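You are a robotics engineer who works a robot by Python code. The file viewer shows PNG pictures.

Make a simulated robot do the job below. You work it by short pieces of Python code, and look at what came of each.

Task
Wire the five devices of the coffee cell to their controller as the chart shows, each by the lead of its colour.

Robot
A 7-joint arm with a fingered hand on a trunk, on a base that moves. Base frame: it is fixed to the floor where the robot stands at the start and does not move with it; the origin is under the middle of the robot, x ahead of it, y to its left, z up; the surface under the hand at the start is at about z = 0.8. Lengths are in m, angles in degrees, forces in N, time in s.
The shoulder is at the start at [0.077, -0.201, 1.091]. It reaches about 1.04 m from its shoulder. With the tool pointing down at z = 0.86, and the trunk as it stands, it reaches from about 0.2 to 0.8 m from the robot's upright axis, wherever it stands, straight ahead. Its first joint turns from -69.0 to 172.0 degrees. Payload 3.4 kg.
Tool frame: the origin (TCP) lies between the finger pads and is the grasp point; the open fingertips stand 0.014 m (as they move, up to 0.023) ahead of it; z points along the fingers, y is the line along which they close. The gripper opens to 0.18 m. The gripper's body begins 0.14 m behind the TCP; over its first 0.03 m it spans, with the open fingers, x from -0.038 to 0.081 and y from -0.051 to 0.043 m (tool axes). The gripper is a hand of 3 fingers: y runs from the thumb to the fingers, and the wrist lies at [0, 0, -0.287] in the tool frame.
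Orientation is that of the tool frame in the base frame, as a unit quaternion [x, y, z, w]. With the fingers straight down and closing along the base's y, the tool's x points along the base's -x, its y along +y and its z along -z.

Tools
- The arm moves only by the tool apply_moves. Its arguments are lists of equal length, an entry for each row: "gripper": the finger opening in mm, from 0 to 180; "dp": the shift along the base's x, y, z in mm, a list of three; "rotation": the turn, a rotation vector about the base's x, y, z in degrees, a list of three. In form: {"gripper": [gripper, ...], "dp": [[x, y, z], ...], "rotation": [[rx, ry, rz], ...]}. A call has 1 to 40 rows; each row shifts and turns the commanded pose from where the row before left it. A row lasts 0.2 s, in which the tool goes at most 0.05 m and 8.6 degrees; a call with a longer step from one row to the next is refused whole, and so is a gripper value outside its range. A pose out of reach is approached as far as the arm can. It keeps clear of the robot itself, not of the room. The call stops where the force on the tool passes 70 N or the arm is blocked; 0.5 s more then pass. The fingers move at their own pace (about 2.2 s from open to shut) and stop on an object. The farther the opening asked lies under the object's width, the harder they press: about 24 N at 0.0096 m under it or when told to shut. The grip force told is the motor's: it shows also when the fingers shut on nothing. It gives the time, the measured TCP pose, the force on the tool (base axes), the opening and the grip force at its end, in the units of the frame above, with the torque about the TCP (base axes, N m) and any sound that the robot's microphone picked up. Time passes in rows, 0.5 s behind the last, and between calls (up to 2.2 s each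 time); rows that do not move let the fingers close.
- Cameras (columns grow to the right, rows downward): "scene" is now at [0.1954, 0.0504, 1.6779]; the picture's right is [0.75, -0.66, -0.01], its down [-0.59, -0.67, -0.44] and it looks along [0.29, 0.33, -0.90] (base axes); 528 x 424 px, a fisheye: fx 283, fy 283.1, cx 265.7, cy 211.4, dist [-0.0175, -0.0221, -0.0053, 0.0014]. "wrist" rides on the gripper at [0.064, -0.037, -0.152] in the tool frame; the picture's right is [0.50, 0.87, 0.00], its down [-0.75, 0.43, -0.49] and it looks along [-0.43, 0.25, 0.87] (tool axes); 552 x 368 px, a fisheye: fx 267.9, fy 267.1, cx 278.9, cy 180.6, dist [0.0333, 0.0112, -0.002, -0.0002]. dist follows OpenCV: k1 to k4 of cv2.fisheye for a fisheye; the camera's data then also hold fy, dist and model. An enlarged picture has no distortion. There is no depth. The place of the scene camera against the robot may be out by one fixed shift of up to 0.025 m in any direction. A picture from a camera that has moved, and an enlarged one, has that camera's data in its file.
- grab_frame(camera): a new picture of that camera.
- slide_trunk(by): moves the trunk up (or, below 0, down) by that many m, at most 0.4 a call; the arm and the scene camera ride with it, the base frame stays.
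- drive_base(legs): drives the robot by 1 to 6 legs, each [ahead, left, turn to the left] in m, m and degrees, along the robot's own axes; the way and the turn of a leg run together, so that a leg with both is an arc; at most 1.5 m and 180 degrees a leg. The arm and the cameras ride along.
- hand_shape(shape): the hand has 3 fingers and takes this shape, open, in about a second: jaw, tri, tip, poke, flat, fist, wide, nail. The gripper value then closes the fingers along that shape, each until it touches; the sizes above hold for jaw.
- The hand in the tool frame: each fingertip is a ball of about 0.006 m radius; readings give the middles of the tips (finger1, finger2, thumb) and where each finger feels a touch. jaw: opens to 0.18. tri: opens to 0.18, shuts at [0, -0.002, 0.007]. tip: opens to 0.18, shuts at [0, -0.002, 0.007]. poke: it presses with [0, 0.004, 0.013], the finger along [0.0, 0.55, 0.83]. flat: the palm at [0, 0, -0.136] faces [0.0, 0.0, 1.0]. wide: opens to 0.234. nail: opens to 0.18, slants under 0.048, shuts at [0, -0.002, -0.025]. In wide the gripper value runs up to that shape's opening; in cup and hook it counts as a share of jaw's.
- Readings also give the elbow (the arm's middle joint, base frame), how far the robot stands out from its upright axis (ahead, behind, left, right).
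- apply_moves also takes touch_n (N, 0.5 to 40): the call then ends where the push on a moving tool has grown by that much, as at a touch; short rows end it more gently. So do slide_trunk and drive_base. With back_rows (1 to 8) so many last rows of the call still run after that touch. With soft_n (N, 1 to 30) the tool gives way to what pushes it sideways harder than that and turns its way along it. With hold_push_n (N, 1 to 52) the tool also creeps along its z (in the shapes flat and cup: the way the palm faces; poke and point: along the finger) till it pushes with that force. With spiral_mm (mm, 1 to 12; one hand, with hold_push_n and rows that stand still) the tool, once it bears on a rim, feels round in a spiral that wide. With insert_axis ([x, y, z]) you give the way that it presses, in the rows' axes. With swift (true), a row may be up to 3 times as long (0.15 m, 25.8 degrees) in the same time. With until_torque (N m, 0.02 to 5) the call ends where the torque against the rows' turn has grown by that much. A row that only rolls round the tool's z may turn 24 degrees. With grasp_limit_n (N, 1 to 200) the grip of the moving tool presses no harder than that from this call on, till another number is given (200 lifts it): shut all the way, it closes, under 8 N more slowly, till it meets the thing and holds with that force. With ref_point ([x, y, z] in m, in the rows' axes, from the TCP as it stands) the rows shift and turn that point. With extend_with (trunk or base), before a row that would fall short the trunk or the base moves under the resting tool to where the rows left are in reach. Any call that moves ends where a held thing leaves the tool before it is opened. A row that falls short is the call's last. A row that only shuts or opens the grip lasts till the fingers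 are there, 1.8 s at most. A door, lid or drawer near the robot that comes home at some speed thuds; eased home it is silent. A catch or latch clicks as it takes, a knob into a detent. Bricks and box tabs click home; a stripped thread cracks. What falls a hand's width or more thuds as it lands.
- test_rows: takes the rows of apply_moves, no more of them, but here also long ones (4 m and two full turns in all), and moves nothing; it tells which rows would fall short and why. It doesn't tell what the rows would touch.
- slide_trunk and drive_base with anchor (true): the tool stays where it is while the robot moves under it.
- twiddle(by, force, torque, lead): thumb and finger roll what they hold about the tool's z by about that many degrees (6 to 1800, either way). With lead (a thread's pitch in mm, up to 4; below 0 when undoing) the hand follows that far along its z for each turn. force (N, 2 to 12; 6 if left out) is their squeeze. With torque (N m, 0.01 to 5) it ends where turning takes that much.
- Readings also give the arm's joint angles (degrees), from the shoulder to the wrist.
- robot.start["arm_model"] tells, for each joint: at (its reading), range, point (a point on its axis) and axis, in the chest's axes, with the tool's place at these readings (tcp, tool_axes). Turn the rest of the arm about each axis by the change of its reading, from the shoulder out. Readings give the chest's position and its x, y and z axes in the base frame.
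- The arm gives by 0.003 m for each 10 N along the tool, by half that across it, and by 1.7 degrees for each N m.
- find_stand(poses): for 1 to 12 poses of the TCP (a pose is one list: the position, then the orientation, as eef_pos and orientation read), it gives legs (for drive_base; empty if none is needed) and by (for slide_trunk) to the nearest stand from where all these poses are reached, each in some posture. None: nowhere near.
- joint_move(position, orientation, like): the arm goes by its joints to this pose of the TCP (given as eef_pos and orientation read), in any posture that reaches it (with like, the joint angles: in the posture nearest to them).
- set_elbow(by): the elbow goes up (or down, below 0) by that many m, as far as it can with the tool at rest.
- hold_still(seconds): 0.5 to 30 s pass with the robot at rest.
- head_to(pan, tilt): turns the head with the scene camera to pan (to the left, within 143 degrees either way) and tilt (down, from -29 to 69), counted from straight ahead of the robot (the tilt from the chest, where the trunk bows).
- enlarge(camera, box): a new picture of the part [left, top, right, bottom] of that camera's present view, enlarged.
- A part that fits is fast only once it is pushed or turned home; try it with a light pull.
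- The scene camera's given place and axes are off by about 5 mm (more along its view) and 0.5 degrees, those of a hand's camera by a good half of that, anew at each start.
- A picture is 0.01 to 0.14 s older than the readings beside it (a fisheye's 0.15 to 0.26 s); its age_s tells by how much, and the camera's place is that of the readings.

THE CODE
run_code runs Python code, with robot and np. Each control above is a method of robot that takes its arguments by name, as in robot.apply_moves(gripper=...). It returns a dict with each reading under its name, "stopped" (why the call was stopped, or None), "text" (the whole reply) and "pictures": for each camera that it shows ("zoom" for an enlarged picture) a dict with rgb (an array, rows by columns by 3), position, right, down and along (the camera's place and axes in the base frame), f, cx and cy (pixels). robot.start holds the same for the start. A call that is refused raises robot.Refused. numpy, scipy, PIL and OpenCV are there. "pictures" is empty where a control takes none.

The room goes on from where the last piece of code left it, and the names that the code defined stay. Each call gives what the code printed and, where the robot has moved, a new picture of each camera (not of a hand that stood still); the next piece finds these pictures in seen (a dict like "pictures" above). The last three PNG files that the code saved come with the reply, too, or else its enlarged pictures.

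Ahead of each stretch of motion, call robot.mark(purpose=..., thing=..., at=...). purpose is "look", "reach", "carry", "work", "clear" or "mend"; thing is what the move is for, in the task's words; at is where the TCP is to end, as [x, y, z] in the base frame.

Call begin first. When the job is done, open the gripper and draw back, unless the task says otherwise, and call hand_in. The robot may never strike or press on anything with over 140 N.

Request:
begin()

```text
The code runs in /workdir/runs/start0.
clock: 0.0
eef_pos: [0.4663, -0.0755, 1.0765]
orientation: [0.0, 1.0, 0.0, 0.001]
ft_force: [-0.4, -0.9, -0.1]
moment: [-0.01, 0.0, -0.02]
opening: 0.1799
grasp_force: 0.0
shape: jaw
fingertips: [[0.0828, 0.0479, 0.007], [-0.0839, 0.0481, 0.0062], [0.0002, -0.0963, 0.0073]]
joint angles: [117.5, 34.1, -61.4, 117.6, 122.1, -115.1, 4.3]
elbow: [0.393, -0.3944, 1.2006]
trunk travel left (down, up): [-0.2, 0.342]
robot x, y, heading: [0.0007, 0.0027, -0.2]
stands out: [0.56, 0.256, 0.237, 0.477]
chest position: [0.0612, -0.0039, 1.094]
chest axes: [[0.9808, 0.0007, -0.1949], [0.0, 1.0, 0.0035], [0.1949, -0.0034, 0.9808]]
head pan, tilt: [48.8, 63.9]
at 0 s; pictures: scene, wrist
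```

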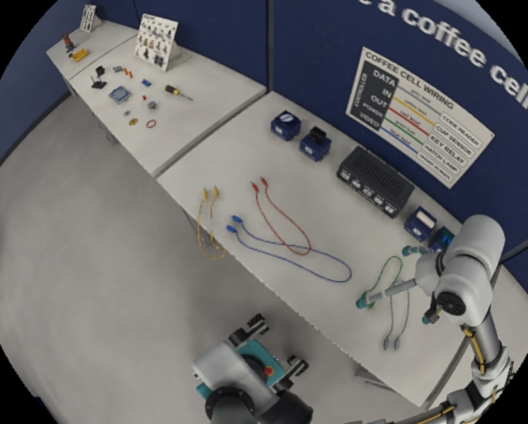

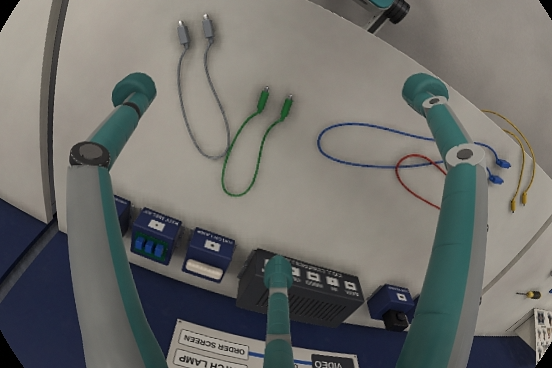

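```python
import numpy as np, cv2
from PIL import Image
print(robot.start.keys())
for k,v in robot.start.items():
    if k not in ('pictures','text'): print(k,v)
for c,p in robot.start['pictures'].items():
    print(c,{k:(v if k!='rgb' else v.shape) for k,v in p.items()})
r=robot.enlarge(camera='scene',box=[335,35,505,200])
print(r['text'])
r2=robot.enlarge(camera='scene',box=[260,95,420,225])
r3=robot.enlarge(camera='wrist',box=[100,180,260,300])
```

```text
dict_keys(['stopped', 'text', 'clock', 'eef_pos', 'orientation', 'ft_force', 'moment', 'opening', 'grasp_force', 'shape', 'fingertips', 'joint angles', 'elbow', 'trunk travel left (down, up)', 'robot x, y, heading', 'stands out', 'chest position', 'chest axes', 'head pan, tilt', 'pictures', 'arm_model'])
stopped None
clock 0.0
eef_pos [0.4663, -0.0755, 1.0765]
orientation [0.0, 1.0, 0.0, 0.001]
ft_force [-0.4, -0.9, -0.1]
moment [-0.01, 0.0, -0.02]
opening 0.1799
grasp_force 0.0
shape jaw
fingertips [[0.0828, 0.0479, 0.007], [-0.0839, 0.0481, 0.0062], [0.0002, -0.0963, 0.0073]]
joint angles [117.5, 34.1, -61.4, 117.6, 122.1, -115.1, 4.3]
elbow [0.393, -0.3944, 1.2006]
trunk travel left (down, up) [-0.2, 0.342]
robot x, y, heading [0.0007, 0.0027, -0.2]
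stands out [0.56, 0.256, 0.237, 0.477]
chest position [0.0612, -0.0039, 1.094]
chest axes [[0.9808, 0.0007, -0.1949], [0.0, 1.0, 0.0035], [0.1949, -0.0034, 0.9808]]
head pan, tilt [48.8, 63.9]
arm_model {'at': [117.46, 34.06, -61.43, 117.57, 122.1, -115.1, 4.3], 'range': [[-66.0, 170.0], [-23.0, 147.0], [-147.0, 147.0], [2.0, 144.0], [-164.0, 164.0], [-115.0, 115.0], [-172.0, 172.0]], 'point': [[0.0155, -0.1223, 0.0004], [0.0154, -0.1972, 0.0007], [0.1001, -0.2617, 0.0453], [0.3044, -0.389, 0.1704], [0.3115, -0.2911, 0.2361], [0.3402, -0.0674, 0.3451], [0.3511, -0.0677, 0.2912]], 'axis': [[-0.0007, -1.0, 0.0034], [0.4646, -0.0033, -0.8855], [0.7332, -0.5593, 0.3868], [-0.6455, -0.3935, 0.6546], [-0.1497, 0.9056, 0.3968], [0.9775, 0.0752, 0.1972], [0.1982, -0.0062, -0.9801]], 'slides': [False, False, False, False, False, False, False], 'tcp': [0.3971, -0.0692, 0.0636], 'tool_axes': [[-0.9802, -0.0002, -0.1982], [0.001, 1.0, -0.0061], [0.1982, -0.0062, -0.9801]]}
scene {'position': array([0.1954, 0.0504, 1.6779]), 'right': array([ 0.7529, -0.6581, -0.0053]), 'down': array([-0.5927, -0.6746, -0.4401]), 'along': array([ 0.286 ,  0.3345, -0.8979]), 'f': 283.0, 'cx': 265.7, 'cy': 211.4, 'fy': 283.1, 'dist': array([-0.0175, -0.0221, -0.0053,  0.0014]), 'model': 'fisheye', 'age_s': 0.214, 'rgb': (424, 528, 3)}
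wrist {'position': array([ 0.4051, -0.1123,  1.2274]), 'right': array([-0.4999,  0.8661,  0.0009]), 'down': array([0.7535, 0.4344, 0.4934]), 'along': array([ 0.427 ,  0.2473, -0.8698]), 'f': 267.9, 'cx': 278.9, 'cy': 180.6, 'fy': 267.1, 'dist': array([ 0.0333,  0.0112, -0.002 , -0.0002]), 'model': 'fisheye', 'age_s': 0.173, 'rgb': (368, 552, 3)}
0.89 times; it has an f, cx and cy of its own
at 0 s; pictures: 002_zoom.png, 003_zoom.png, 004_zoom.png
```

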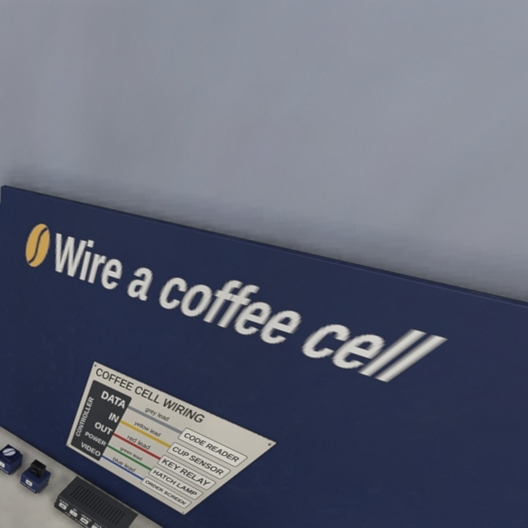

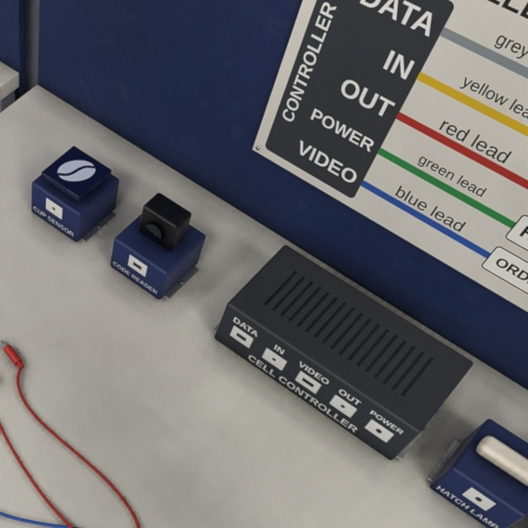

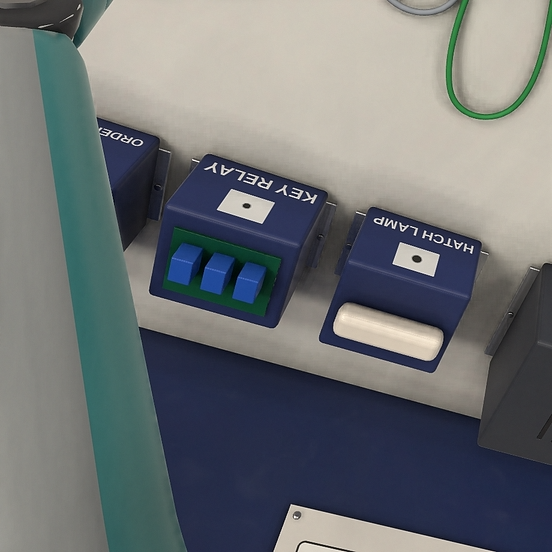

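```python
Z={}
def zoom(cam,box,name=None):
    r=robot.enlarge(camera=cam,box=[int(b) for b in box])
    p=r['pictures']['zoom']
    if name: Z[name]=p
    return p
p=zoom('scene',[370,80,480,190],'chart')
print({k:(v if k!='rgb' else v.shape) for k,v in p.items()})
zoom('scene',[335,160,405,230],'ctrl_s')
zoom('wrist',[245,235,375,335],'ctrl_w')
```

```text
{'position': array([0.1954, 0.0504, 1.6779]), 'right': array([ 0.7529, -0.6581, -0.0053]), 'down': array([-0.5927, -0.6746, -0.4401]), 'along': array([ 0.286 ,  0.3345, -0.8979]), 'f': 725.6, 'cx': -281.9, 'cy': 540.8, 'age_s': 0.214, 'rgb': (528, 528, 3)}
at 0 s; pictures: 005_zoom.png, 006_zoom.png, 007_zoom.png
```

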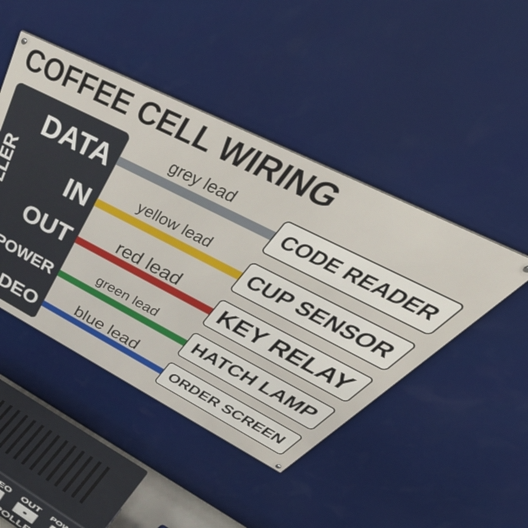

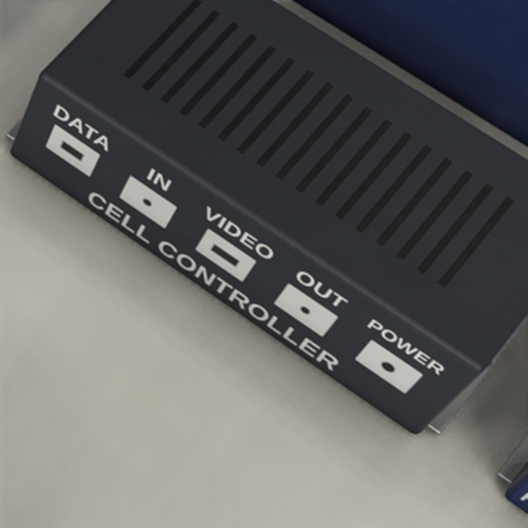

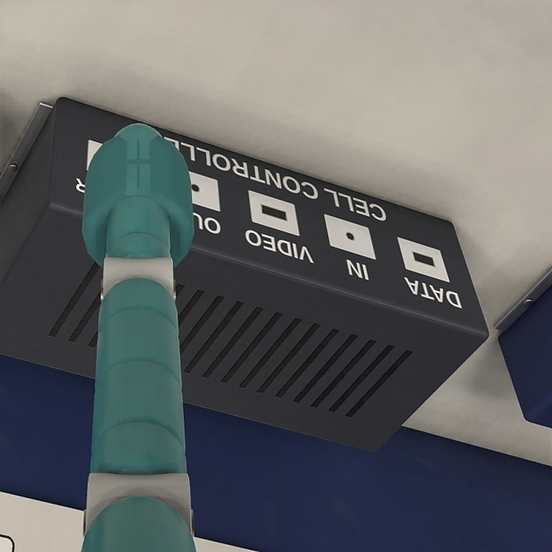

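```python
zoom('wrist',[160,0,230,70],'grey_w')
zoom('wrist',[240,70,310,140],'green_w')
zoom('scene',[195,168,275,248],'plugs_s')
```

```text
at 0 s; pictures: 008_zoom.png, 009_zoom.png, 010_zoom.png
```

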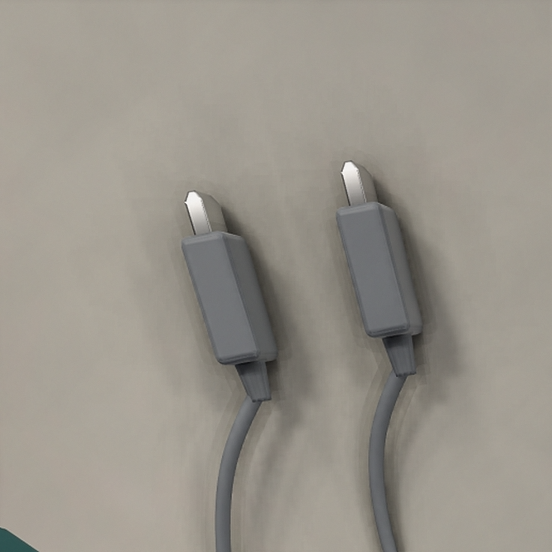

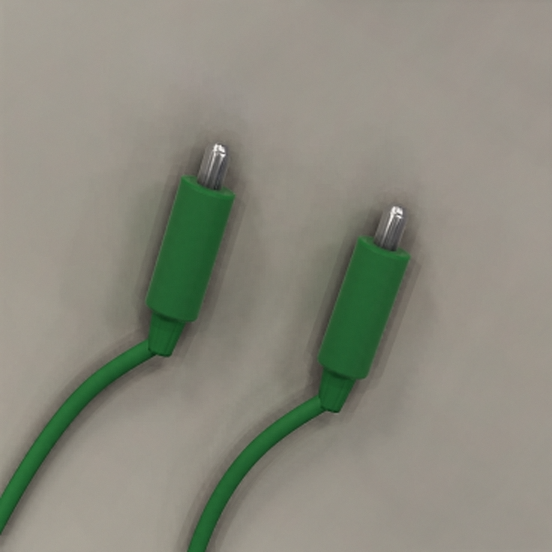

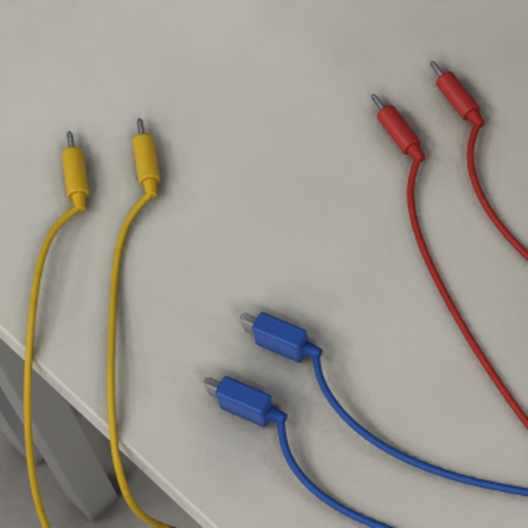

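```python
def Rcam(p): 
    R=np.stack([p['right'],p['down'],p['along']],1).astype(float)
    U,_,Vt=np.linalg.svd(R); return U@Vt
def ray(p,u,v):
    f=p['f']; fy=p.get('fy',f)
    x=(u-p['cx'])/f; y=(v-p['cy'])/fy
    if p.get('model')=='fisheye':
        k=p['dist']; rd=np.hypot(x,y); th=rd
        for _ in range(30):
            th=rd/(1+k[0]*th**2+k[1]*th**4+k[2]*th**6+k[3]*th**8)
        d=np.array([np.sin(th)*x/max(rd,1e-9),np.sin(th)*y/max(rd,1e-9),np.cos(th)])
    else: d=np.array([x,y,1.]); d/=np.linalg.norm(d)
    return np.array(p['position'],float),Rcam(p)@d
def proj(p,X):
    X=np.asarray(X,float); c=(X-p['position'])@Rcam(p)
    f=p['f']; fy=p.get('fy',f)
    if p.get('model')=='fisheye':
        k=p['dist']; r=np.hypot(c[...,0],c[...,1]); th=np.arctan2(r,c[...,2])
        rd=th*(1+k[0]*th**2+k[1]*th**4+k[2]*th**6+k[3]*th**8); s=rd/np.maximum(r,1e-12)
        return np.stack([c[...,0]*s*f+p['cx'],c[...,1]*s*fy+p['cy']],-1)
    return np.stack([c[...,0]/c[...,2]*f+p['cx'],c[...,1]/c[...,2]*fy+p['cy']],-1)
def tri(obs):
    A=np.zeros((3,3));b=np.zeros(3);rs=[]
    for p,u,v in obs:
        o,d=ray(p,u,v);M=np.eye(3)-np.outer(d,d);A+=M;b+=M@o;rs.append((o,M))
    X=np.linalg.solve(A,b)
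    return X,[round(float(np.linalg.norm(M@(X-o)))*1000,1) for o,M in rs]
def onz(p,u,v,z):
    o,d=ray(p,u,v); return o+d*(z-o[2])/d[2]
np.set_printoptions(precision=4,suppress=True,linewidth=160)
S0=robot.start['pictures']['scene'];W0=robot.start['pictures']['wrist']
for n,a,b in [('IN',(147,202),(350,237)),('DATA',(73,150),(424,259)),('VIDEO',(225,255),(274,213)),('OUT',(305,309),(196,188))]:
    print(n,tri([(Z['ctrl_s'],*a),(Z['ctrl_w'],*b)]))
zoom('wrist',[470,140,545,215],'plugs_w')
zoom('scene',[370,315,420,365],'grey_s')
zoom('scene',[395,195,465,265],'dev_r_s')
```

```text
IN (array([0.7625, 0.2278, 0.8514]), [7.3, 7.3])
DATA (array([0.7569, 0.2763, 0.8516]), [7.7, 7.7])
VIDEO (array([0.7681, 0.179 , 0.8511]), [7.6, 7.6])
OUT (array([0.7742, 0.1308, 0.8502]), [8.1, 8.1])
at 0 s; pictures: 011_zoom.png, 012_zoom.png, 013_zoom.png
```

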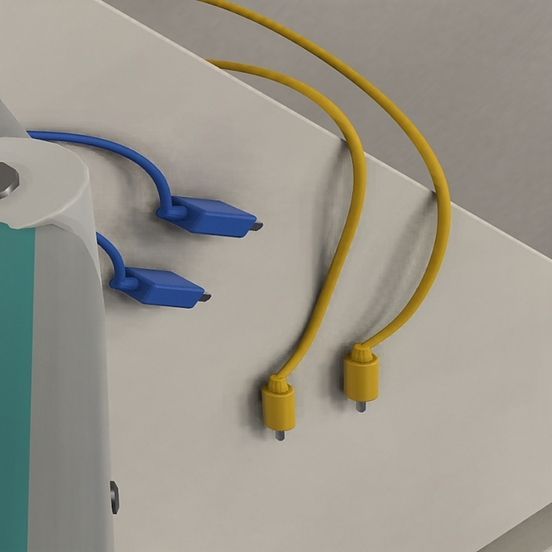

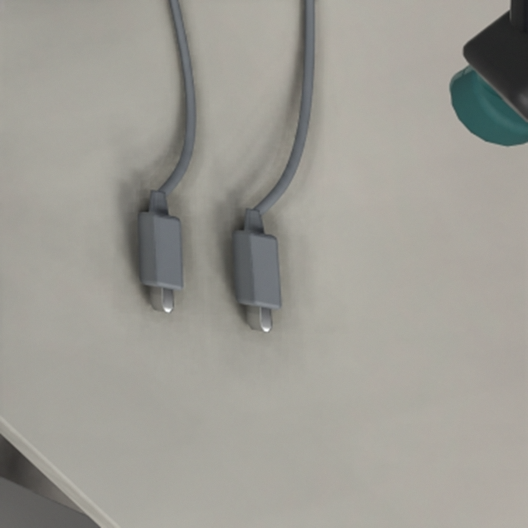

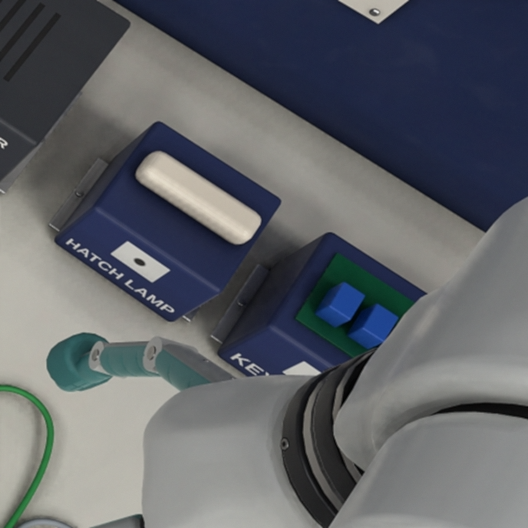

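```python
from scipy.spatial.transform import Rotation as Rot
st=robot.start
R0=Rot.from_quat(st['orientation']).as_matrix();P0=np.array(st['eef_pos'])
tips=P0+np.array(st['fingertips'])@R0.T
print(tips, proj(S0,tips), proj(W0,tips))
def grid(ims,cols=2):
    h=max(i.shape[0] for i in ims);w=max(i.shape[1] for i in ims)
    rows=(len(ims)+cols-1)//cols
    G=np.zeros((rows*h,cols*w,3),np.uint8)
    for k,i in enumerate(ims): G[(k//cols)*h:(k//cols)*h+i.shape[0],(k%cols)*w:(k%cols)*w+i.shape[1]]=i
    return G
def save(im,name): Image.fromarray(im).save(name)
def zat(cam,p0,X,half,name=None):
    u,v=proj(p0,X); H,W=p0['rgb'].shape[:2]
    l=min(max(u-half,0),W-2*half);t=min(max(v-half,0),H-2*half)
    return zoom(cam,[round(l),round(t),round(l)+2*half,round(t)+2*half],name)
def mark(p,Xs,col=(255,0,0),im=None,r=4):
    im=p['rgb'].copy() if im is None else im
    for X in np.atleast_2d(Xs):
        u,v=proj(p,X)
        if abs(u)<1e4 and abs(v)<1e4: cv2.circle(im,(int(round(u*16)),int(round(v*16))),r*16,col,1,cv2.LINE_AA,4)
    return im
ims=[]
for i,t in enumerate(tips):
    ims.append(mark(zat('wrist',W0,t,35,f'tipw{i}'),t))
save(grid(ims,3),'a.png')
ims=[]
for i,t in enumerate(tips):
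    ims.append(mark(zat('scene',S0,t,22,f'tips{i}'),t))
save(grid(ims,3),'b.png')
```

```text
[[ 0.3835 -0.0276  1.0693]
 [ 0.5502 -0.0274  1.0705]
 [ 0.4661 -0.1718  1.0692]] [[354.9606 306.4917]
 [399.0301 256.8197]
 [417.3967 321.9272]] [[413.0263  89.129 ]
 [279.9144 261.9952]
 [147.1925  88.0217]]
at 0 s; pictures: a.png, b.png
```

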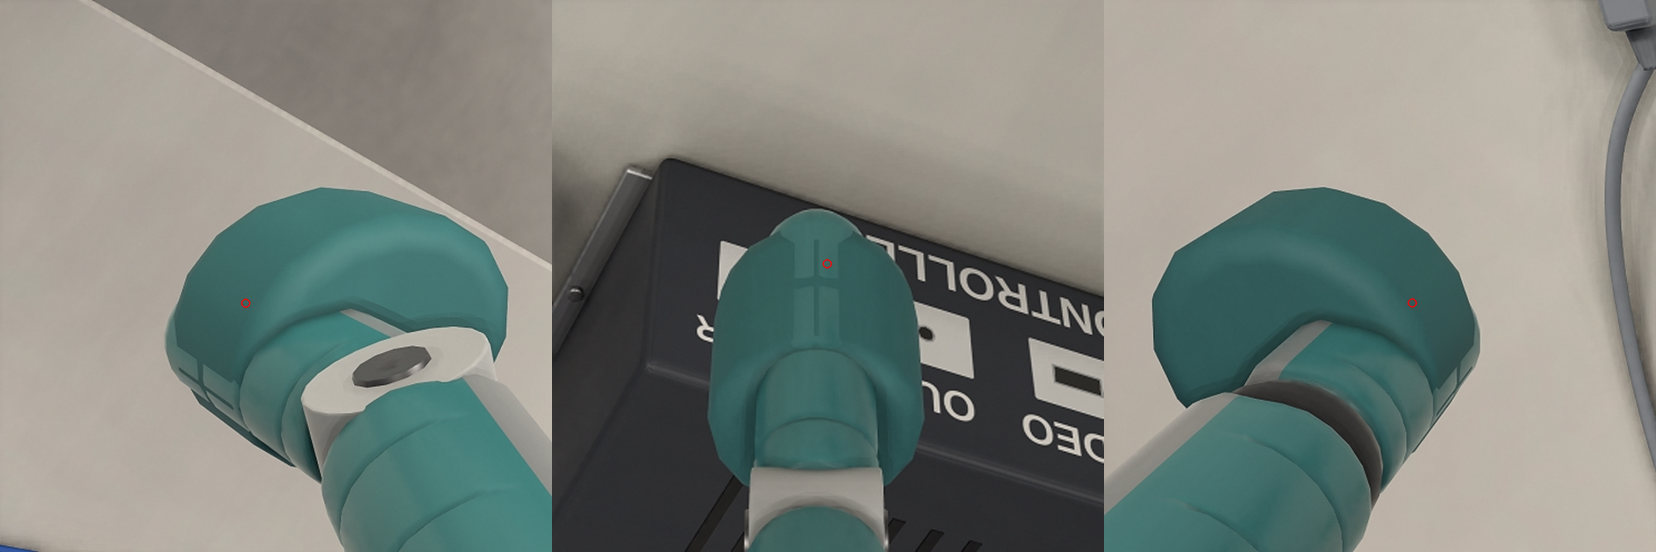

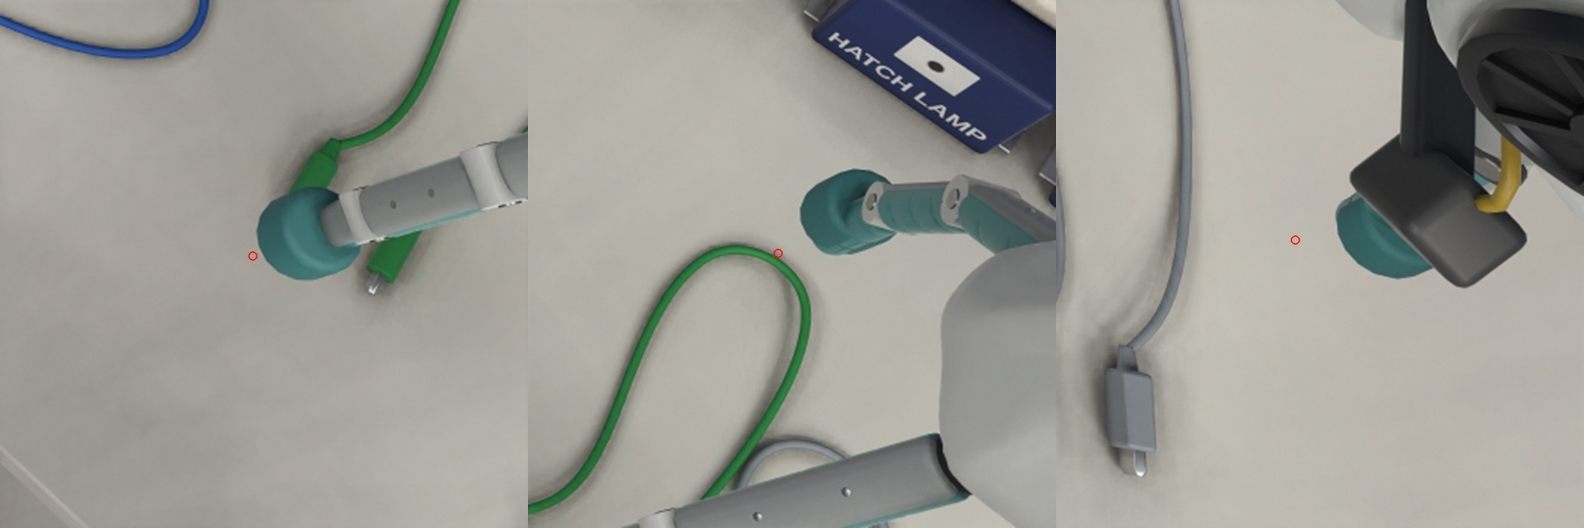

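```python
from scipy.optimize import least_squares
Z['dev_r_w']=r3['pictures']['zoom']; Z['dev_l_s']=r2['pictures']['zoom']
C={'IN':('ctrl_s',147,202,'ctrl_w',350,237),'DATA':('ctrl_s',73,150,'ctrl_w',424,259),'VIDEO':('ctrl_s',225,255,'ctrl_w',274,213),'OUT':('ctrl_s',305,309,'ctrl_w',196,188),
'g1':('grey_s',168,309,'grey_w',348,163),'g2':('grey_s',266,329,'grey_w',192,193),
'y1':('plugs_s',70,133,'plugs_w',361,410),'y2':('plugs_s',140,120,'plugs_w',281,438),
'b1':('plugs_s',206,383,'plugs_w',261,226),'b2':('plugs_s',242,319,'plugs_w',210,297),
'lamp':('dev_r_s',140,261,'dev_r_w',417,258),'gr':('tips0',372,291,'green_w',398,208)}
def adj(p,dt,dr):
    q=dict(p);R=Rot.from_rotvec(dr).as_matrix()@Rcam(p)
    q['position']=p['position']+dt;q['right'],q['down'],q['along']=R.T
    return q
def resid(x):
    out=[]
    for n,(a,u,v,b,u2,v2) in C.items():
        o1,d1=ray(adj(Z[a],x[:3],x[3:6]),u,v);o2,d2=ray(adj(Z[b],x[6:9],x[9:12]),u2,v2)
        nn=np.cross(d1,d2);nn/=np.linalg.norm(nn);out.append((o1-o2)@nn/0.0007)
    # ball of finger2 in wrist
    out+=list((proj(adj(Z['tipw1'],x[6:9],x[9:12]),tips[1])-[265,258])/5)
    # tips in scene (rough)
    for i,uv in enumerate([(298,238),(826-528,222),(1372-1056,228)]):
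        out+=list((proj(adj(Z[f'tips{i}'],x[:3],x[3:6]),tips[i])-uv)/10)
    out+=list(x[:3]/0.015)+list(x[3:6]/np.radians(.4))+list(x[6:9]/0.002)+list(x[9:]/np.radians(.25))
    return np.array(out)
s=least_squares(resid,np.zeros(12));xs=s.x;print(xs[:3],np.degrees(xs[3:6]),xs[6:9],np.degrees(xs[9:]));print(s.fun)
SA=lambda p:adj(p,xs[:3],xs[3:6]);WA=lambda p:adj(p,xs[6:9],xs[9:])
for n,(a,u,v,b,u2,v2) in C.items(): print(n,tri([(SA(Z[a]),u,v),(WA(Z[b]),u2,v2)]))
def ortho(p,z,x0,x1,y0,y1,res):
    xsx=np.arange(x1,x0,-res);ys=np.arange(y1,y0,-res)
    Y,X=np.meshgrid(ys,xsx);P=np.stack([X,Y,np.full_like(X,z)],-1)
    uv=proj(p,P).astype(np.float32)
    return cv2.remap(p['rgb'],uv[...,0],uv[...,1],cv2.INTER_CUBIC)
def ortho_grid(im,x0,x1,y0,y1,res,step=0.1):
    im=im.copy()
    for x in np.arange(np.ceil(x0/step)*step,x1,step):
        r=int((x1-x)/res);cv2.line(im,(0,r),(12,r),(255,0,0),1);cv2.putText(im,f'{x:.2f}',(14,r+4),0,0.4,(255,0,0),1)
    for y in np.arange(np.ceil(y0/step)*step,y1,step):
        c=int((y1-y)/res);cv2.line(im,(c,0),(c,12),(255,0,0),1);cv2.putText(im,f'{y:.2f}',(c-14,24),0,0.4,(255,0,0),1)
    return im
b=(0.15,1.0,-0.45,0.85,0.001)
save(ortho_grid(ortho(SA(S0),0.8,*b),*b),'a.png');save(ortho_grid(ortho(WA(W0),0.8,*b),*b),'b.png')
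```

```text
[ 0.0102  0.0029 -0.0186] [-0.0874  0.6896  0.2687] [-0.0055 -0.0008  0.0027] [ 0.1824 -0.2601 -0.2218]
[-1.0204  0.2144 -0.0867  1.1206  2.7307  0.481  -1.1252 -0.4226  0.9492  0.5045  1.5947 -4.796  -0.5491  1.543  -2.3847  2.5836 -1.1199  2.6081 -3.215
  3.0273  0.6798  0.1922 -1.238  -0.2185  1.7241  0.6716 -2.7507 -0.4115  1.3429  0.7296 -1.0404 -0.8871]
IN (array([0.7486, 0.2238, 0.8584]), [0.4, 0.4])
DATA (array([0.7425, 0.2706, 0.8596]), [0.1, 0.1])
VIDEO (array([0.7549, 0.1767, 0.857 ]), [0.0, 0.0])
OUT (array([0.7618, 0.13  , 0.8549]), [0.4, 0.4])
g1 (array([ 0.4129, -0.2092,  0.8811]), [1.0, 1.0])
g2 (array([ 0.4327, -0.233 ,  0.8909]), [0.2, 0.2])
y1 (array([0.358 , 0.5673, 0.8313]), [0.4, 0.4])
y2 (array([0.3904, 0.549 , 0.8314]), [0.1, 0.1])
b1 (array([0.3231, 0.4009, 0.8419]), [0.3, 0.3])
b2 (array([0.3575, 0.4165, 0.8421]), [0.2, 0.2])
lamp (array([ 0.7908, -0.0433,  0.843 ]), [0.6, 0.6])
gr (array([ 0.4429, -0.0723,  0.9386]), [1.7, 1.7])
at 0 s; pictures: a.png, b.png
```

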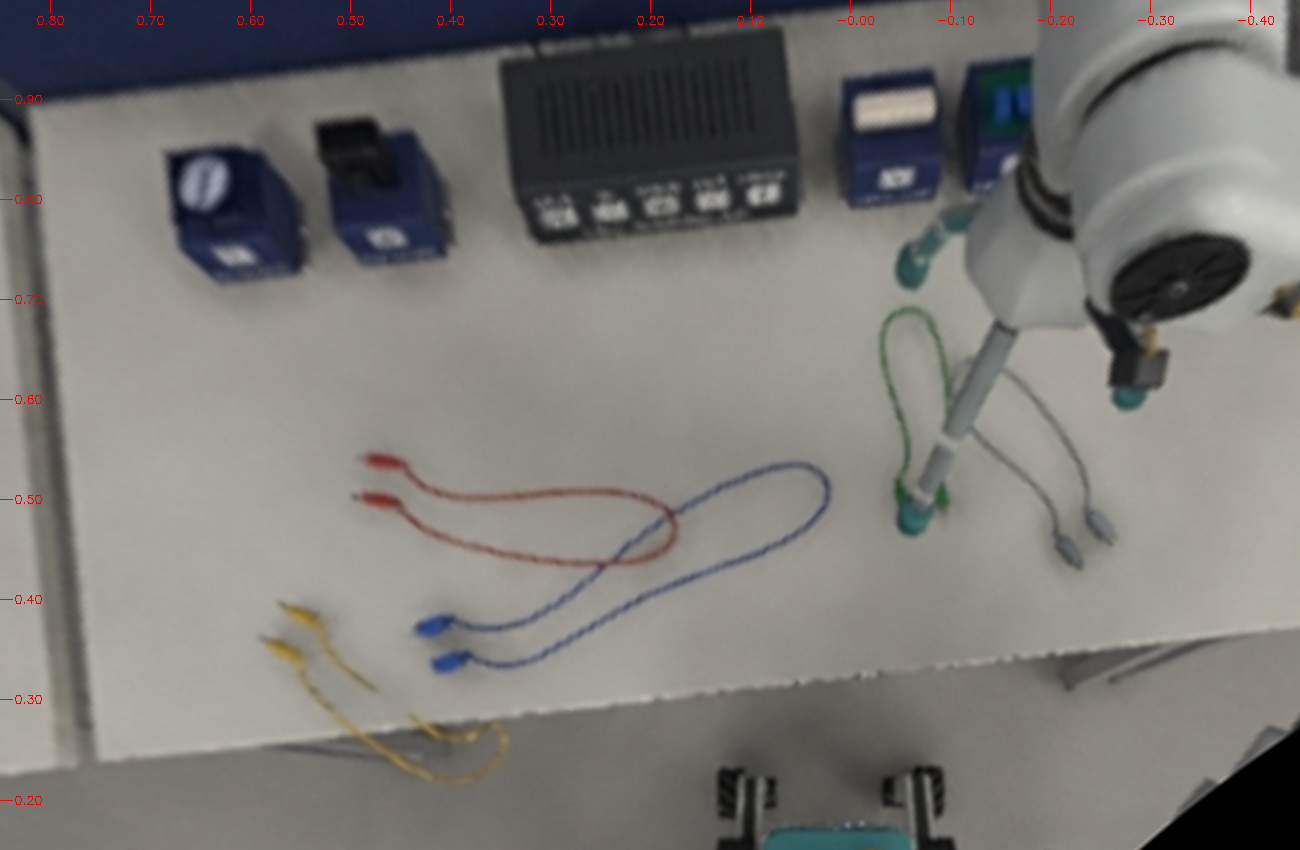

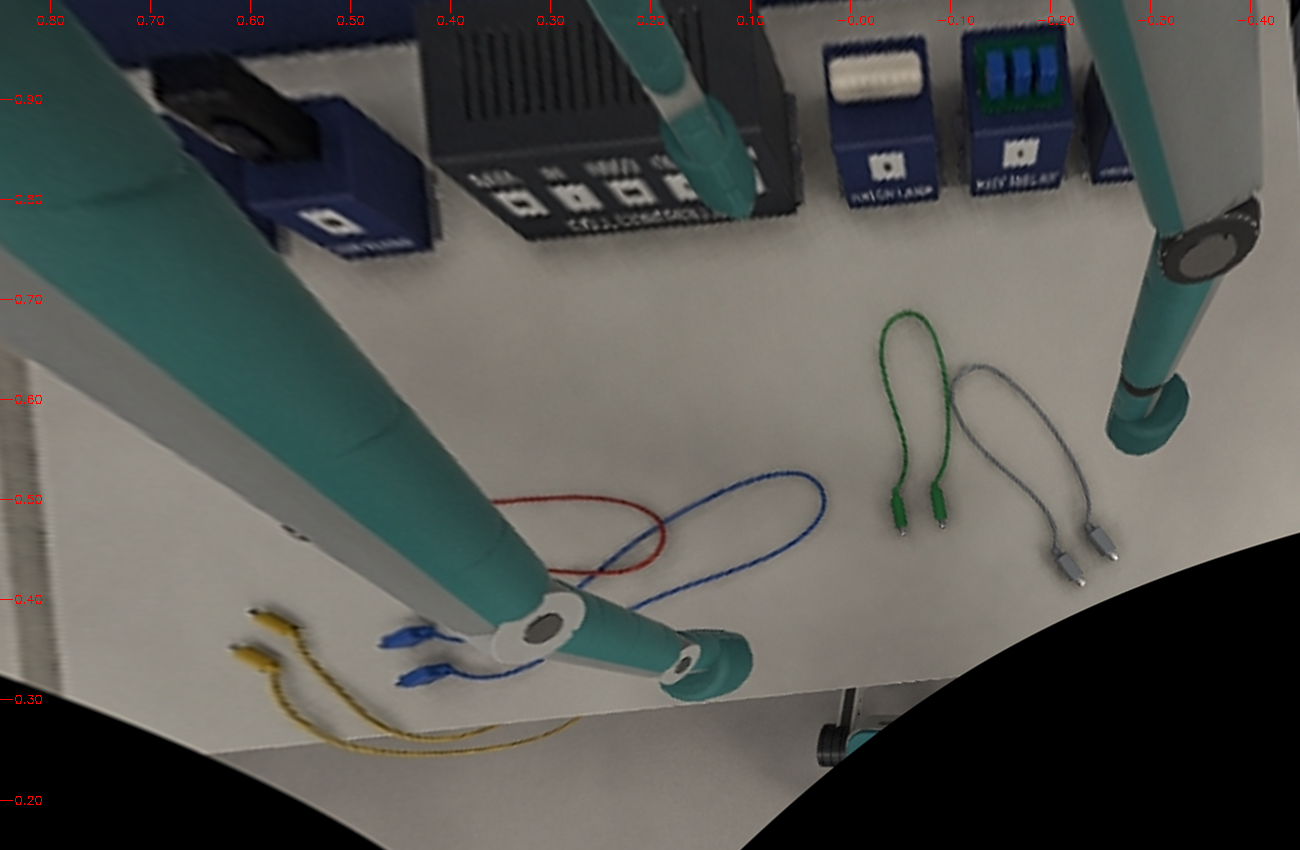

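```python
C.pop('gr')
hts={'g1':0.011,'g2':0.011,'b1':0.011,'b2':0.011,'y1':0.007,'y2':0.007}
def resid(x):
    out=[];zs=[]
    for n,(a,u,v,b,u2,v2) in C.items():
        A=adj(Z[a],x[:3],x[3:6]);B=adj(Z[b],x[6:9],x[9:12])
        o1,d1=ray(A,u,v);o2,d2=ray(B,u2,v2)
        if n in hts:
            out+=list((onz(A,u,v,x[12]+hts[n])-onz(B,u2,v2,x[12]+hts[n]))[:2]/0.0015)
        else:
            nn=np.cross(d1,d2);nn/=np.linalg.norm(nn);out.append((o1-o2)@nn/0.0007)
            if n!='lamp': zs.append(tri([(A,u,v),(B,u2,v2)])[0][2])
    out+=list((np.array(zs)-np.mean(zs))/0.001)
    out+=list((proj(adj(Z['tipw1'],x[6:9],x[9:12]),tips[1])-[265,258])/5)
    for i,uv in enumerate([(298,238),(826-528,222),(1372-1056,228)]):
        out+=list((proj(adj(Z[f'tips{i}'],x[:3],x[3:6]),tips[i])-uv)/25)
    out+=list(x[:3]/0.015)+list(x[3:6]/np.radians(.4))+list(x[6:9]/0.002)+list(x[9:12]/np.radians(.25))+[(x[12]-0.8)/0.02]
    return np.array(out)
s=least_squares(resid,np.r_[np.zeros(12),0.8]);xs=s.x;print(xs[:3],np.degrees(xs[3:6]),xs[6:9],np.degrees(xs[9:12]),xs[12]);print(s.fun)
SA=lambda p:adj(p,xs[:3],xs[3:6]);WA=lambda p:adj(p,xs[6:9],xs[9:12])
T={}
for n,(a,u,v,b,u2,v2) in C.items(): T[n],e=tri([(SA(Z[a]),u,v),(WA(Z[b]),u2,v2)]);print(n,T[n],e)
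for n,a,b in [('top left front',(43,72),(488,333)),('bot left front',(11,151),(452,222)),('top right front',(470,372),(47,203)),('bot right front',(418,433),(57,98))]:
    print(n,tri([(SA(Z['ctrl_s']),*a),(WA(Z['ctrl_w']),*b)]))
def rect(p,O,ex,ey,w,h,res):
    a=np.arange(-w/2,w/2,res);b_=np.arange(h/2,-h/2,-res)
    A,B=np.meshgrid(a,b_);P=O+A[...,None]*ex+B[...,None]*ey
    uv=proj(p,P).astype(np.float32);return cv2.remap(p['rgb'],uv[...,0],uv[...,1],cv2.INTER_CUBIC)
ex=T['OUT']-T['DATA'];ex[2]=0;ex/=np.linalg.norm(ex);print(ex,np.degrees(np.arctan2(ex[0],-ex[1])))
save(grid([rect(SA(Z['ctrl_s']),T['VIDEO'],ex,np.array([0,0,1.]),0.3,0.1,0.00025),rect(WA(Z['ctrl_w']),T['VIDEO'],ex,np.array([0,0,1.]),0.3,0.1,0.00025)],1),'a.png')
```

```text
[-0.0045  0.0074 -0.0195] [-0.0169  0.076  -0.2338] [-0.0007 -0.      0.0003] [ 0.2028 -0.0908  0.1249] 0.8199743892288383
[-1.3637  0.3496 -0.8117  0.144  -0.2216  0.331  -0.3433  0.0112 -0.1079  1.6773  0.1015  1.7203  0.5901 -1.7123  0.4333 -2.154   1.4323  0.2189  0.6429
 -0.096  -0.7658  0.136   0.0498  0.2441  0.554   0.3338  0.5815 -0.2416  0.4854 -0.2998  0.4935 -1.2987 -0.0423  0.1899 -0.5846 -0.3385 -0.0129  0.1659
  0.8111 -0.3634  0.4994  0.9987]
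IN [0.7493 0.2261 0.856 ] [0.5, 0.5]
DATA [0.7439 0.2736 0.8564] [0.1, 0.1]
VIDEO [0.7548 0.1783 0.8557] [0.3, 0.3]
OUT [0.7604 0.1309 0.855 ] [0.1, 0.1]
g1 [ 0.4189 -0.2227  0.8293] [0.2, 0.2]
g2 [ 0.4431 -0.2532  0.8285] [0.0, 0.0]
y1 [0.3576 0.576  0.825 ] [0.3, 0.3]
y2 [0.3903 0.5576 0.825 ] [0.4, 0.4]
b1 [0.322  0.4094 0.8337] [0.1, 0.1]
b2 [0.357  0.4249 0.8342] [0.2, 0.2]
lamp [ 0.7806 -0.0425  0.8529] [0.5, 0.5]
top left front (array([0.7446, 0.3071, 0.8908]), [0.6, 0.6])
bot left front (array([0.7431, 0.3064, 0.8186]), [0.5, 0.5])
top right front (array([0.7736, 0.0522, 0.886 ]), [3.0, 3.0])
bot right front (array([0.7731, 0.0498, 0.8171]), [0.3, 0.3])
[ 0.1149 -0.9934  0.    ] 6.59503281902584
at 0 s; pictures: a.png
```

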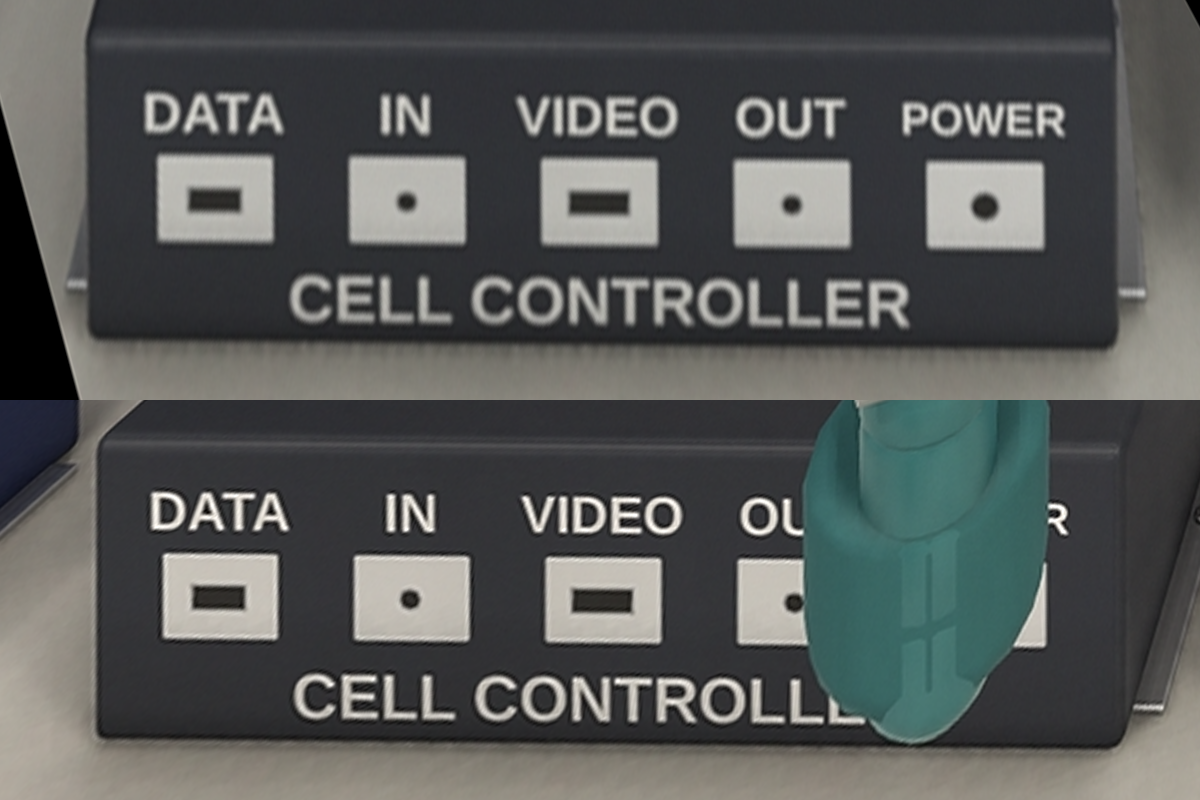

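```python
ZT=0.82
p=WA(Z['grey_w'])
print(p['f'])
# corners in grey_w of the left plug: top face
for z in (0.831,0.840):
    pts=[onz(p,*uv,z) for uv in [(183,239),(222,232),(258,356),(218,364)]]
    print(z,np.array(pts),np.linalg.norm(pts[0]-pts[1]),np.linalg.norm(pts[1]-pts[2]))
print('bottom',onz(p,246,238,ZT),onz(p,277,358,ZT))
ims=[zat('scene',SA(S0),[0.34,0.40,0.83],14,'blue_s'),zat('wrist',WA(W0),[0.34,0.40,0.83],16,'blue_w'),zat('scene',SA(S0),[0.445,-0.23,0.83],12,'grey_s2'),zat('wrist',WA(W0),[0.445,-0.23,0.83],22,'grey_w2')]
save(grid([i['rgb'] for i in ims]),'a.png')
```

```text
1373.6
0.831 [[ 0.4528 -0.2513  0.831 ]
 [ 0.4467 -0.2436  0.831 ]
 [ 0.4671 -0.2275  0.831 ]
 [ 0.4737 -0.2356  0.831 ]] 0.009753209286747251 0.02596106133810132
0.84 [[ 0.4517 -0.2481  0.84  ]
 [ 0.4458 -0.2406  0.84  ]
 [ 0.4657 -0.2249  0.84  ]
 [ 0.4722 -0.2328  0.84  ]] 0.009531954303635735 0.025372125530507855
bottom [ 0.4461 -0.2417  0.82  ] [ 0.4668 -0.2264  0.82  ]
at 0 s; pictures: a.png
```

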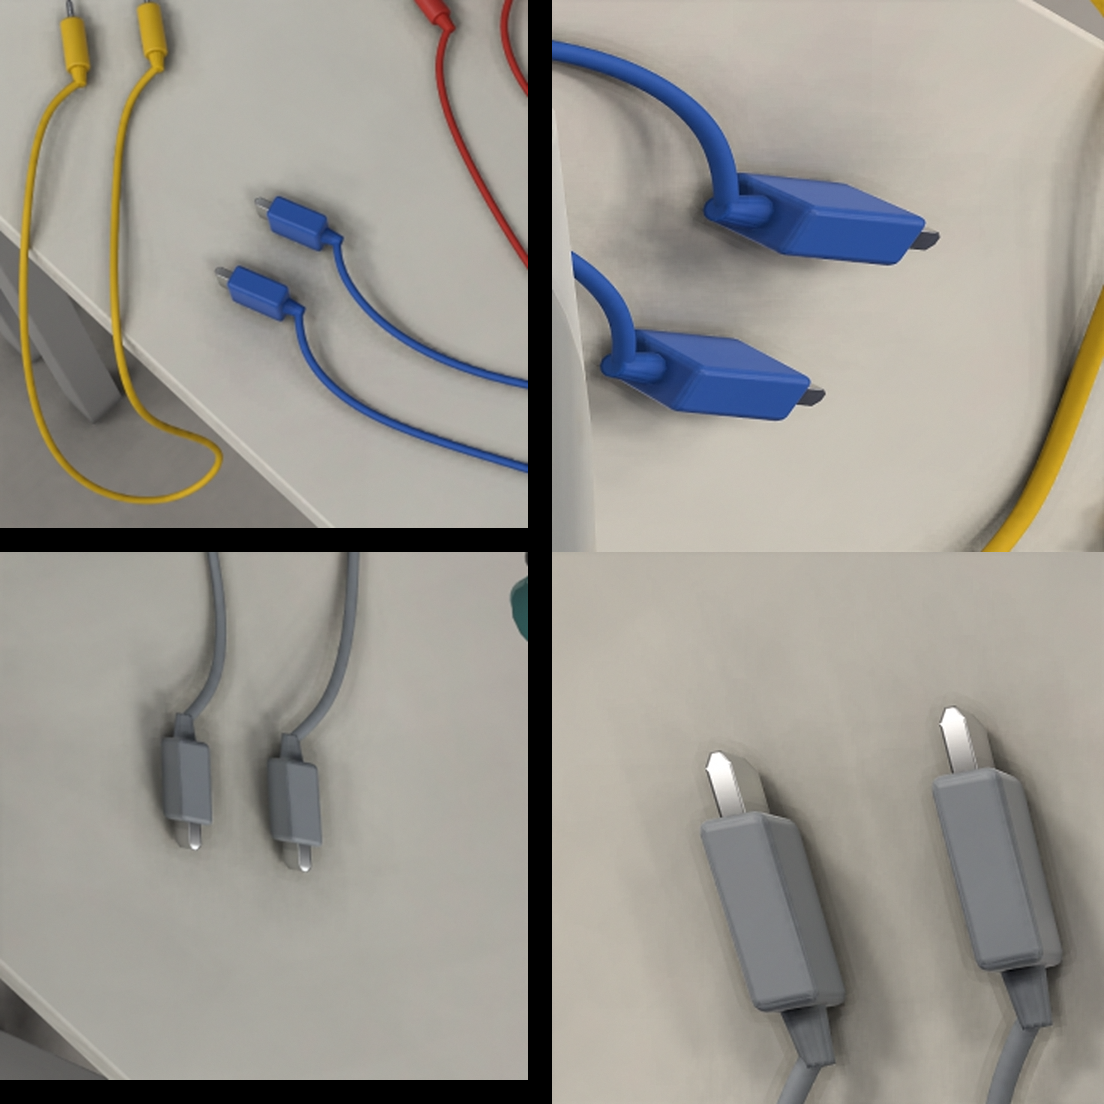

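```python
N=np.array([0.9934,0.1149,0]);EX=np.array([0.1149,-0.9934,0])
def onplane(p,u,v,O,n):
    o,d=ray(p,u,v);return o+d*((O-o)@n)/(d@n)
SK={k:T[k] for k in ('DATA','IN','VIDEO','OUT')}
SK['POWER']=onz(SA(Z['ctrl_s']),389,367,0.855)
SK['LAMP']=T['lamp']
SK['KEY']=onz(WA(Z['dev_r_w']),247,206,0.853)
SK['CODE']=onz(SA(Z['dev_l_s']),138,266,0.855)
SK['CUP']=onz(SA(Z['dev_l_s']),54,208,0.855)
for k,v in SK.items(): print(k,v,round(v@N,4),round(v@EX,4))
p=WA(Z['green_w'])
for a,b,c,d in [((220,144),(209,182),(171,316),(161,352)),((398,206),(384,246),(343,374),(331,410))]:
    P=[onz(p,*uv,0.826) for uv in (a,b,c,d)];print(np.array(P),[round(np.linalg.norm(P[i]-P[i+1])*1000,1) for i in range(3)],np.degrees(np.arctan2(*(P[0]-P[3])[1::-1])))
print('dia',np.linalg.norm(onz(p,166,235,0.826)-onz(p,219,250,0.826)))
p=SA(Z['plugs_s'])
for a,b,c,d in [((70,132),(72,149),(77,196),(80,209)),((140,119),(143,137),(149,181),(152,195)),((373,95),(383,109),(410,146),(421,160)),((432,62),(443,76),(470,113),(480,126))]:
    P=[onz(p,*uv,0.8255) for uv in (a,b,c,d)];print(np.array(P),[round(np.linalg.norm(P[i]-P[i+1])*1000,1) for i in range(3)],np.degrees(np.arctan2(*(P[0]-P[3])[1::-1])))
print('dia',np.linalg.norm(onz(p,62,170,0.826)-onz(p,87,168,0.826)))
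def Ryaw(a,tilt=0): return Rot.from_euler('z',a,degrees=True)*Rot.from_euler('y',-tilt,degrees=True)*Rot.from_quat([0,1,0,0])
for s_ in (175,-175):
    r=robot.test_rows(gripper=[30],dp=[[20,25,-230]],rotation=[[0,0,s_]]);print(r['text'])
poses=[list(v-N*0.02)+list(Ryaw(6.6).as_quat()) for v in SK.values()]
print(robot.find_stand(poses=poses)['text'])
```

```text
DATA [0.7439 0.2736 0.8564] 0.7704 -0.1863
IN [0.7493 0.2261 0.856 ] 0.7704 -0.1385
VIDEO [0.7548 0.1783 0.8557] 0.7703 -0.0904
OUT [0.7604 0.1309 0.855 ] 0.7704 -0.0427
POWER [0.7655 0.0821 0.855 ] 0.7699 0.0064
LAMP [ 0.7806 -0.0425  0.8529] 0.7705 0.1319
KEY [ 0.793  -0.1575  0.853 ] 0.7697 0.2476
CODE [0.7268 0.4349 0.855 ] 0.772 -0.3485
CUP [0.7118 0.5793 0.855 ] 0.7736 -0.4937
[[ 0.4718 -0.0915  0.826 ]
 [ 0.4793 -0.0899  0.826 ]
 [ 0.5067 -0.0839  0.826 ]
 [ 0.5144 -0.0822  0.826 ]] [np.float64(7.6), np.float64(28.1), np.float64(7.9)] -167.61465210668368
[[ 0.4642 -0.0547  0.826 ]
 [ 0.4724 -0.053   0.826 ]
 [ 0.4993 -0.0468  0.826 ]
 [ 0.5072 -0.0451  0.826 ]] [np.float64(8.3), np.float64(27.6), np.float64(8.1)] -167.40427899135994
dia 0.011121071083613985
[[0.3581 0.5763 0.8255]
 [0.3527 0.567  0.8255]
 [0.3379 0.5421 0.8255]
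 [0.3345 0.5347 0.8255]] [np.float64(10.7), np.float64(29.0), np.float64(8.1)] 60.372531654182666
[[0.3909 0.5579 0.8255]
 [0.3854 0.5479 0.8255]
 [0.3716 0.5242 0.8255]
 [0.3677 0.5164 0.8255]] [np.float64(11.5), np.float64(27.4), np.float64(8.7)] 60.7361886241322
[[0.494  0.4865 0.8255]
 [0.4924 0.4762 0.8255]
 [0.4883 0.4491 0.8255]
 [0.487  0.4388 0.8255]] [np.float64(10.5), np.float64(27.4), np.float64(10.4)] 81.66537882741771
[[0.5316 0.4813 0.8255]
 [0.5302 0.4706 0.8255]
 [0.5256 0.4433 0.8255]
 [0.5243 0.4337 0.8255]] [np.float64(10.8), np.float64(27.6), np.float64(9.7)] 81.23653939929254
dia 0.013161645872854372
every row is in reach
fingertips at the last pose, as now bent (base frame): [[0.565, -0.106, 0.84], [0.4, -0.091, 0.84], [0.495, 0.045, 0.84]]
every row is in reach
fingertips at the last pose, as now bent (base frame): [[0.574, -0.091, 0.84], [0.408, -0.106, 0.84], [0.478, 0.045, 0.84]]
legs: [[0.15, 0.3, 0.0], [0.0, 0.0, 15.0]]
by: 0.0
at 0 s; pictures: scene, wrist
```

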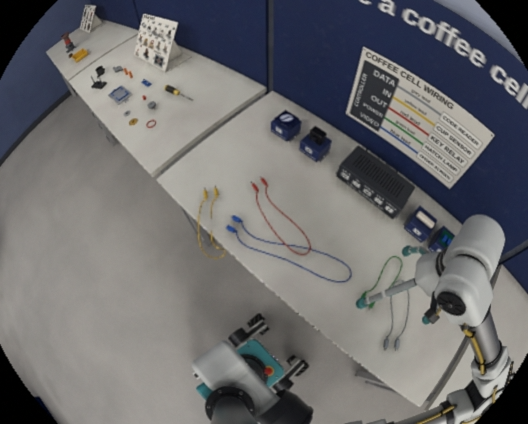

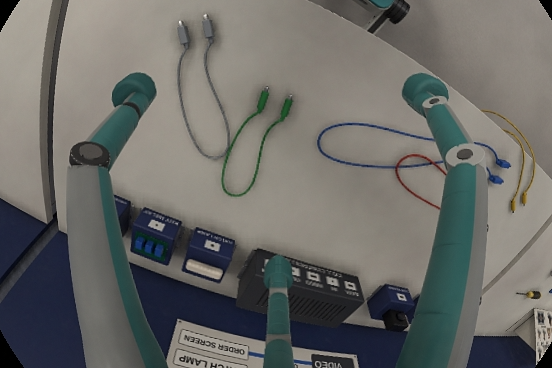

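```python
def rows_to(P0,R0,P1,R1):
    return dict(gripper=[30],dp=[list((np.array(P1)-P0)*1000)],rotation=[list(np.degrees((R1*R0.inv()).as_rotvec()))])
Rs=Rot.from_quat(st['orientation'])
SK['ORDER']=SK['KEY']+EX*0.125
for k,v in SK.items():
    r=robot.test_rows(**rows_to(P0,Rs,v-N*0.015,Ryaw(6.6)));print(k,r['text'].split('fingertips at')[0])
for k,(P,a) in {'grey1':([0.435,-0.21,0.83],-142),'grey2':([0.46,-0.24,0.83],-142),'green':([0.49,-0.05,0.83],-167),'red':([0.53,0.457,0.83],81),'blue':([0.33,0.39,0.83],105),'yel':([0.345,0.555,0.83],60)}.items():
    r=robot.test_rows(**rows_to(P0,Rs,P,Ryaw(a)));print(k,r['text'].split('fingertips at')[0])
```

```text
DATA would fall short: row 1 (row 1: joint 2 at its end (1 is at the shoulder); short by 0.071 m and 1.0 degrees; no clear posture reaches the last pose from here; it does with the base 0.1 m ahead and 0.0 to the left and the trunk moved by -0.15; it does with the tool turned by [24.0, -19.0, 0.0] degrees about the base axes; with extend_with the robot looks for a place from which the rows are in reach)

IN would fall short: row 1 (row 1: joint 2 at its end (1 is at the shoulder); short by 0.039 m and 1.0 degrees; the last pose is in reach with the trunk moved by -0.15 m; with extend_with the robot looks for a place from which the rows are in reach)

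VIDEO would fall short: row 1 (row 1: joint 2 at its end (1 is at the shoulder); short by 0.013 m and 0.0 degrees; the last pose is in reach with the trunk moved by -0.05 m; with extend_with the robot looks for a place from which the rows are in reach)

OUT every row is in reach

POWER every row is in reach

LAMP every row is in reach

KEY every row is in reach

CODE would fall short: row 1 (row 1: joint 2 at its end (1 is at the shoulder); short by 0.195 m and 2.0 degrees; no clear posture reaches the last pose from here; it does with the base 0.141 m ahead and 0.141 to the left; with extend_with the robot looks for a place from which the rows are in reach)

CUP would fall short: row 1 (row 1: joint 2 at its end (1 is at the shoulder); short by 0.319 m and 3.0 degrees; no clear posture reaches the last pose from here; it does with the base 0.318 m ahead and 0.318 to the left; with extend_with the robot looks for a place from which the rows are in reach)

ORDER every row is in reach

grey1 every row is in reach

grey2 every row is in reach

green every row is in reach

red would fall short: row 1 (row 1: joint 2 at its end (1 is at the shoulder); short by 0.136 m and 19.0 degrees; no clear posture reaches the last pose from here; it does with the base 0.141 m ahead and 0.141 to the left; it does with the tool turned by [30.0, -5.0, 0.0] degrees about the base axes; with extend_with the robot looks for a place from which the rows are in reach)

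blue would fall short: row 1 (row 1: joint 2 at its end (1 is at the shoulder); short by 0.054 m and 10.0 degrees; no clear posture reaches the last pose from here; it does with the base 0.0 m ahead and 0.1 to the left; it does with the tool turned by [14.0, 4.0, 0.0] degrees about the base axes; with extend_with the robot looks for a place from which the rows are in reach)

yel would fall short: row 1 (row 1: joint 2 at its end (1 is at the shoulder); short by 0.223 m and 19.0 degrees; no clear posture reaches the last pose from here; it does with the base 0.0 m ahead and 0.3 to the left; with extend_with the robot looks for a place from which the rows are in reach)
at 0 s; pictures: scene, wrist
```

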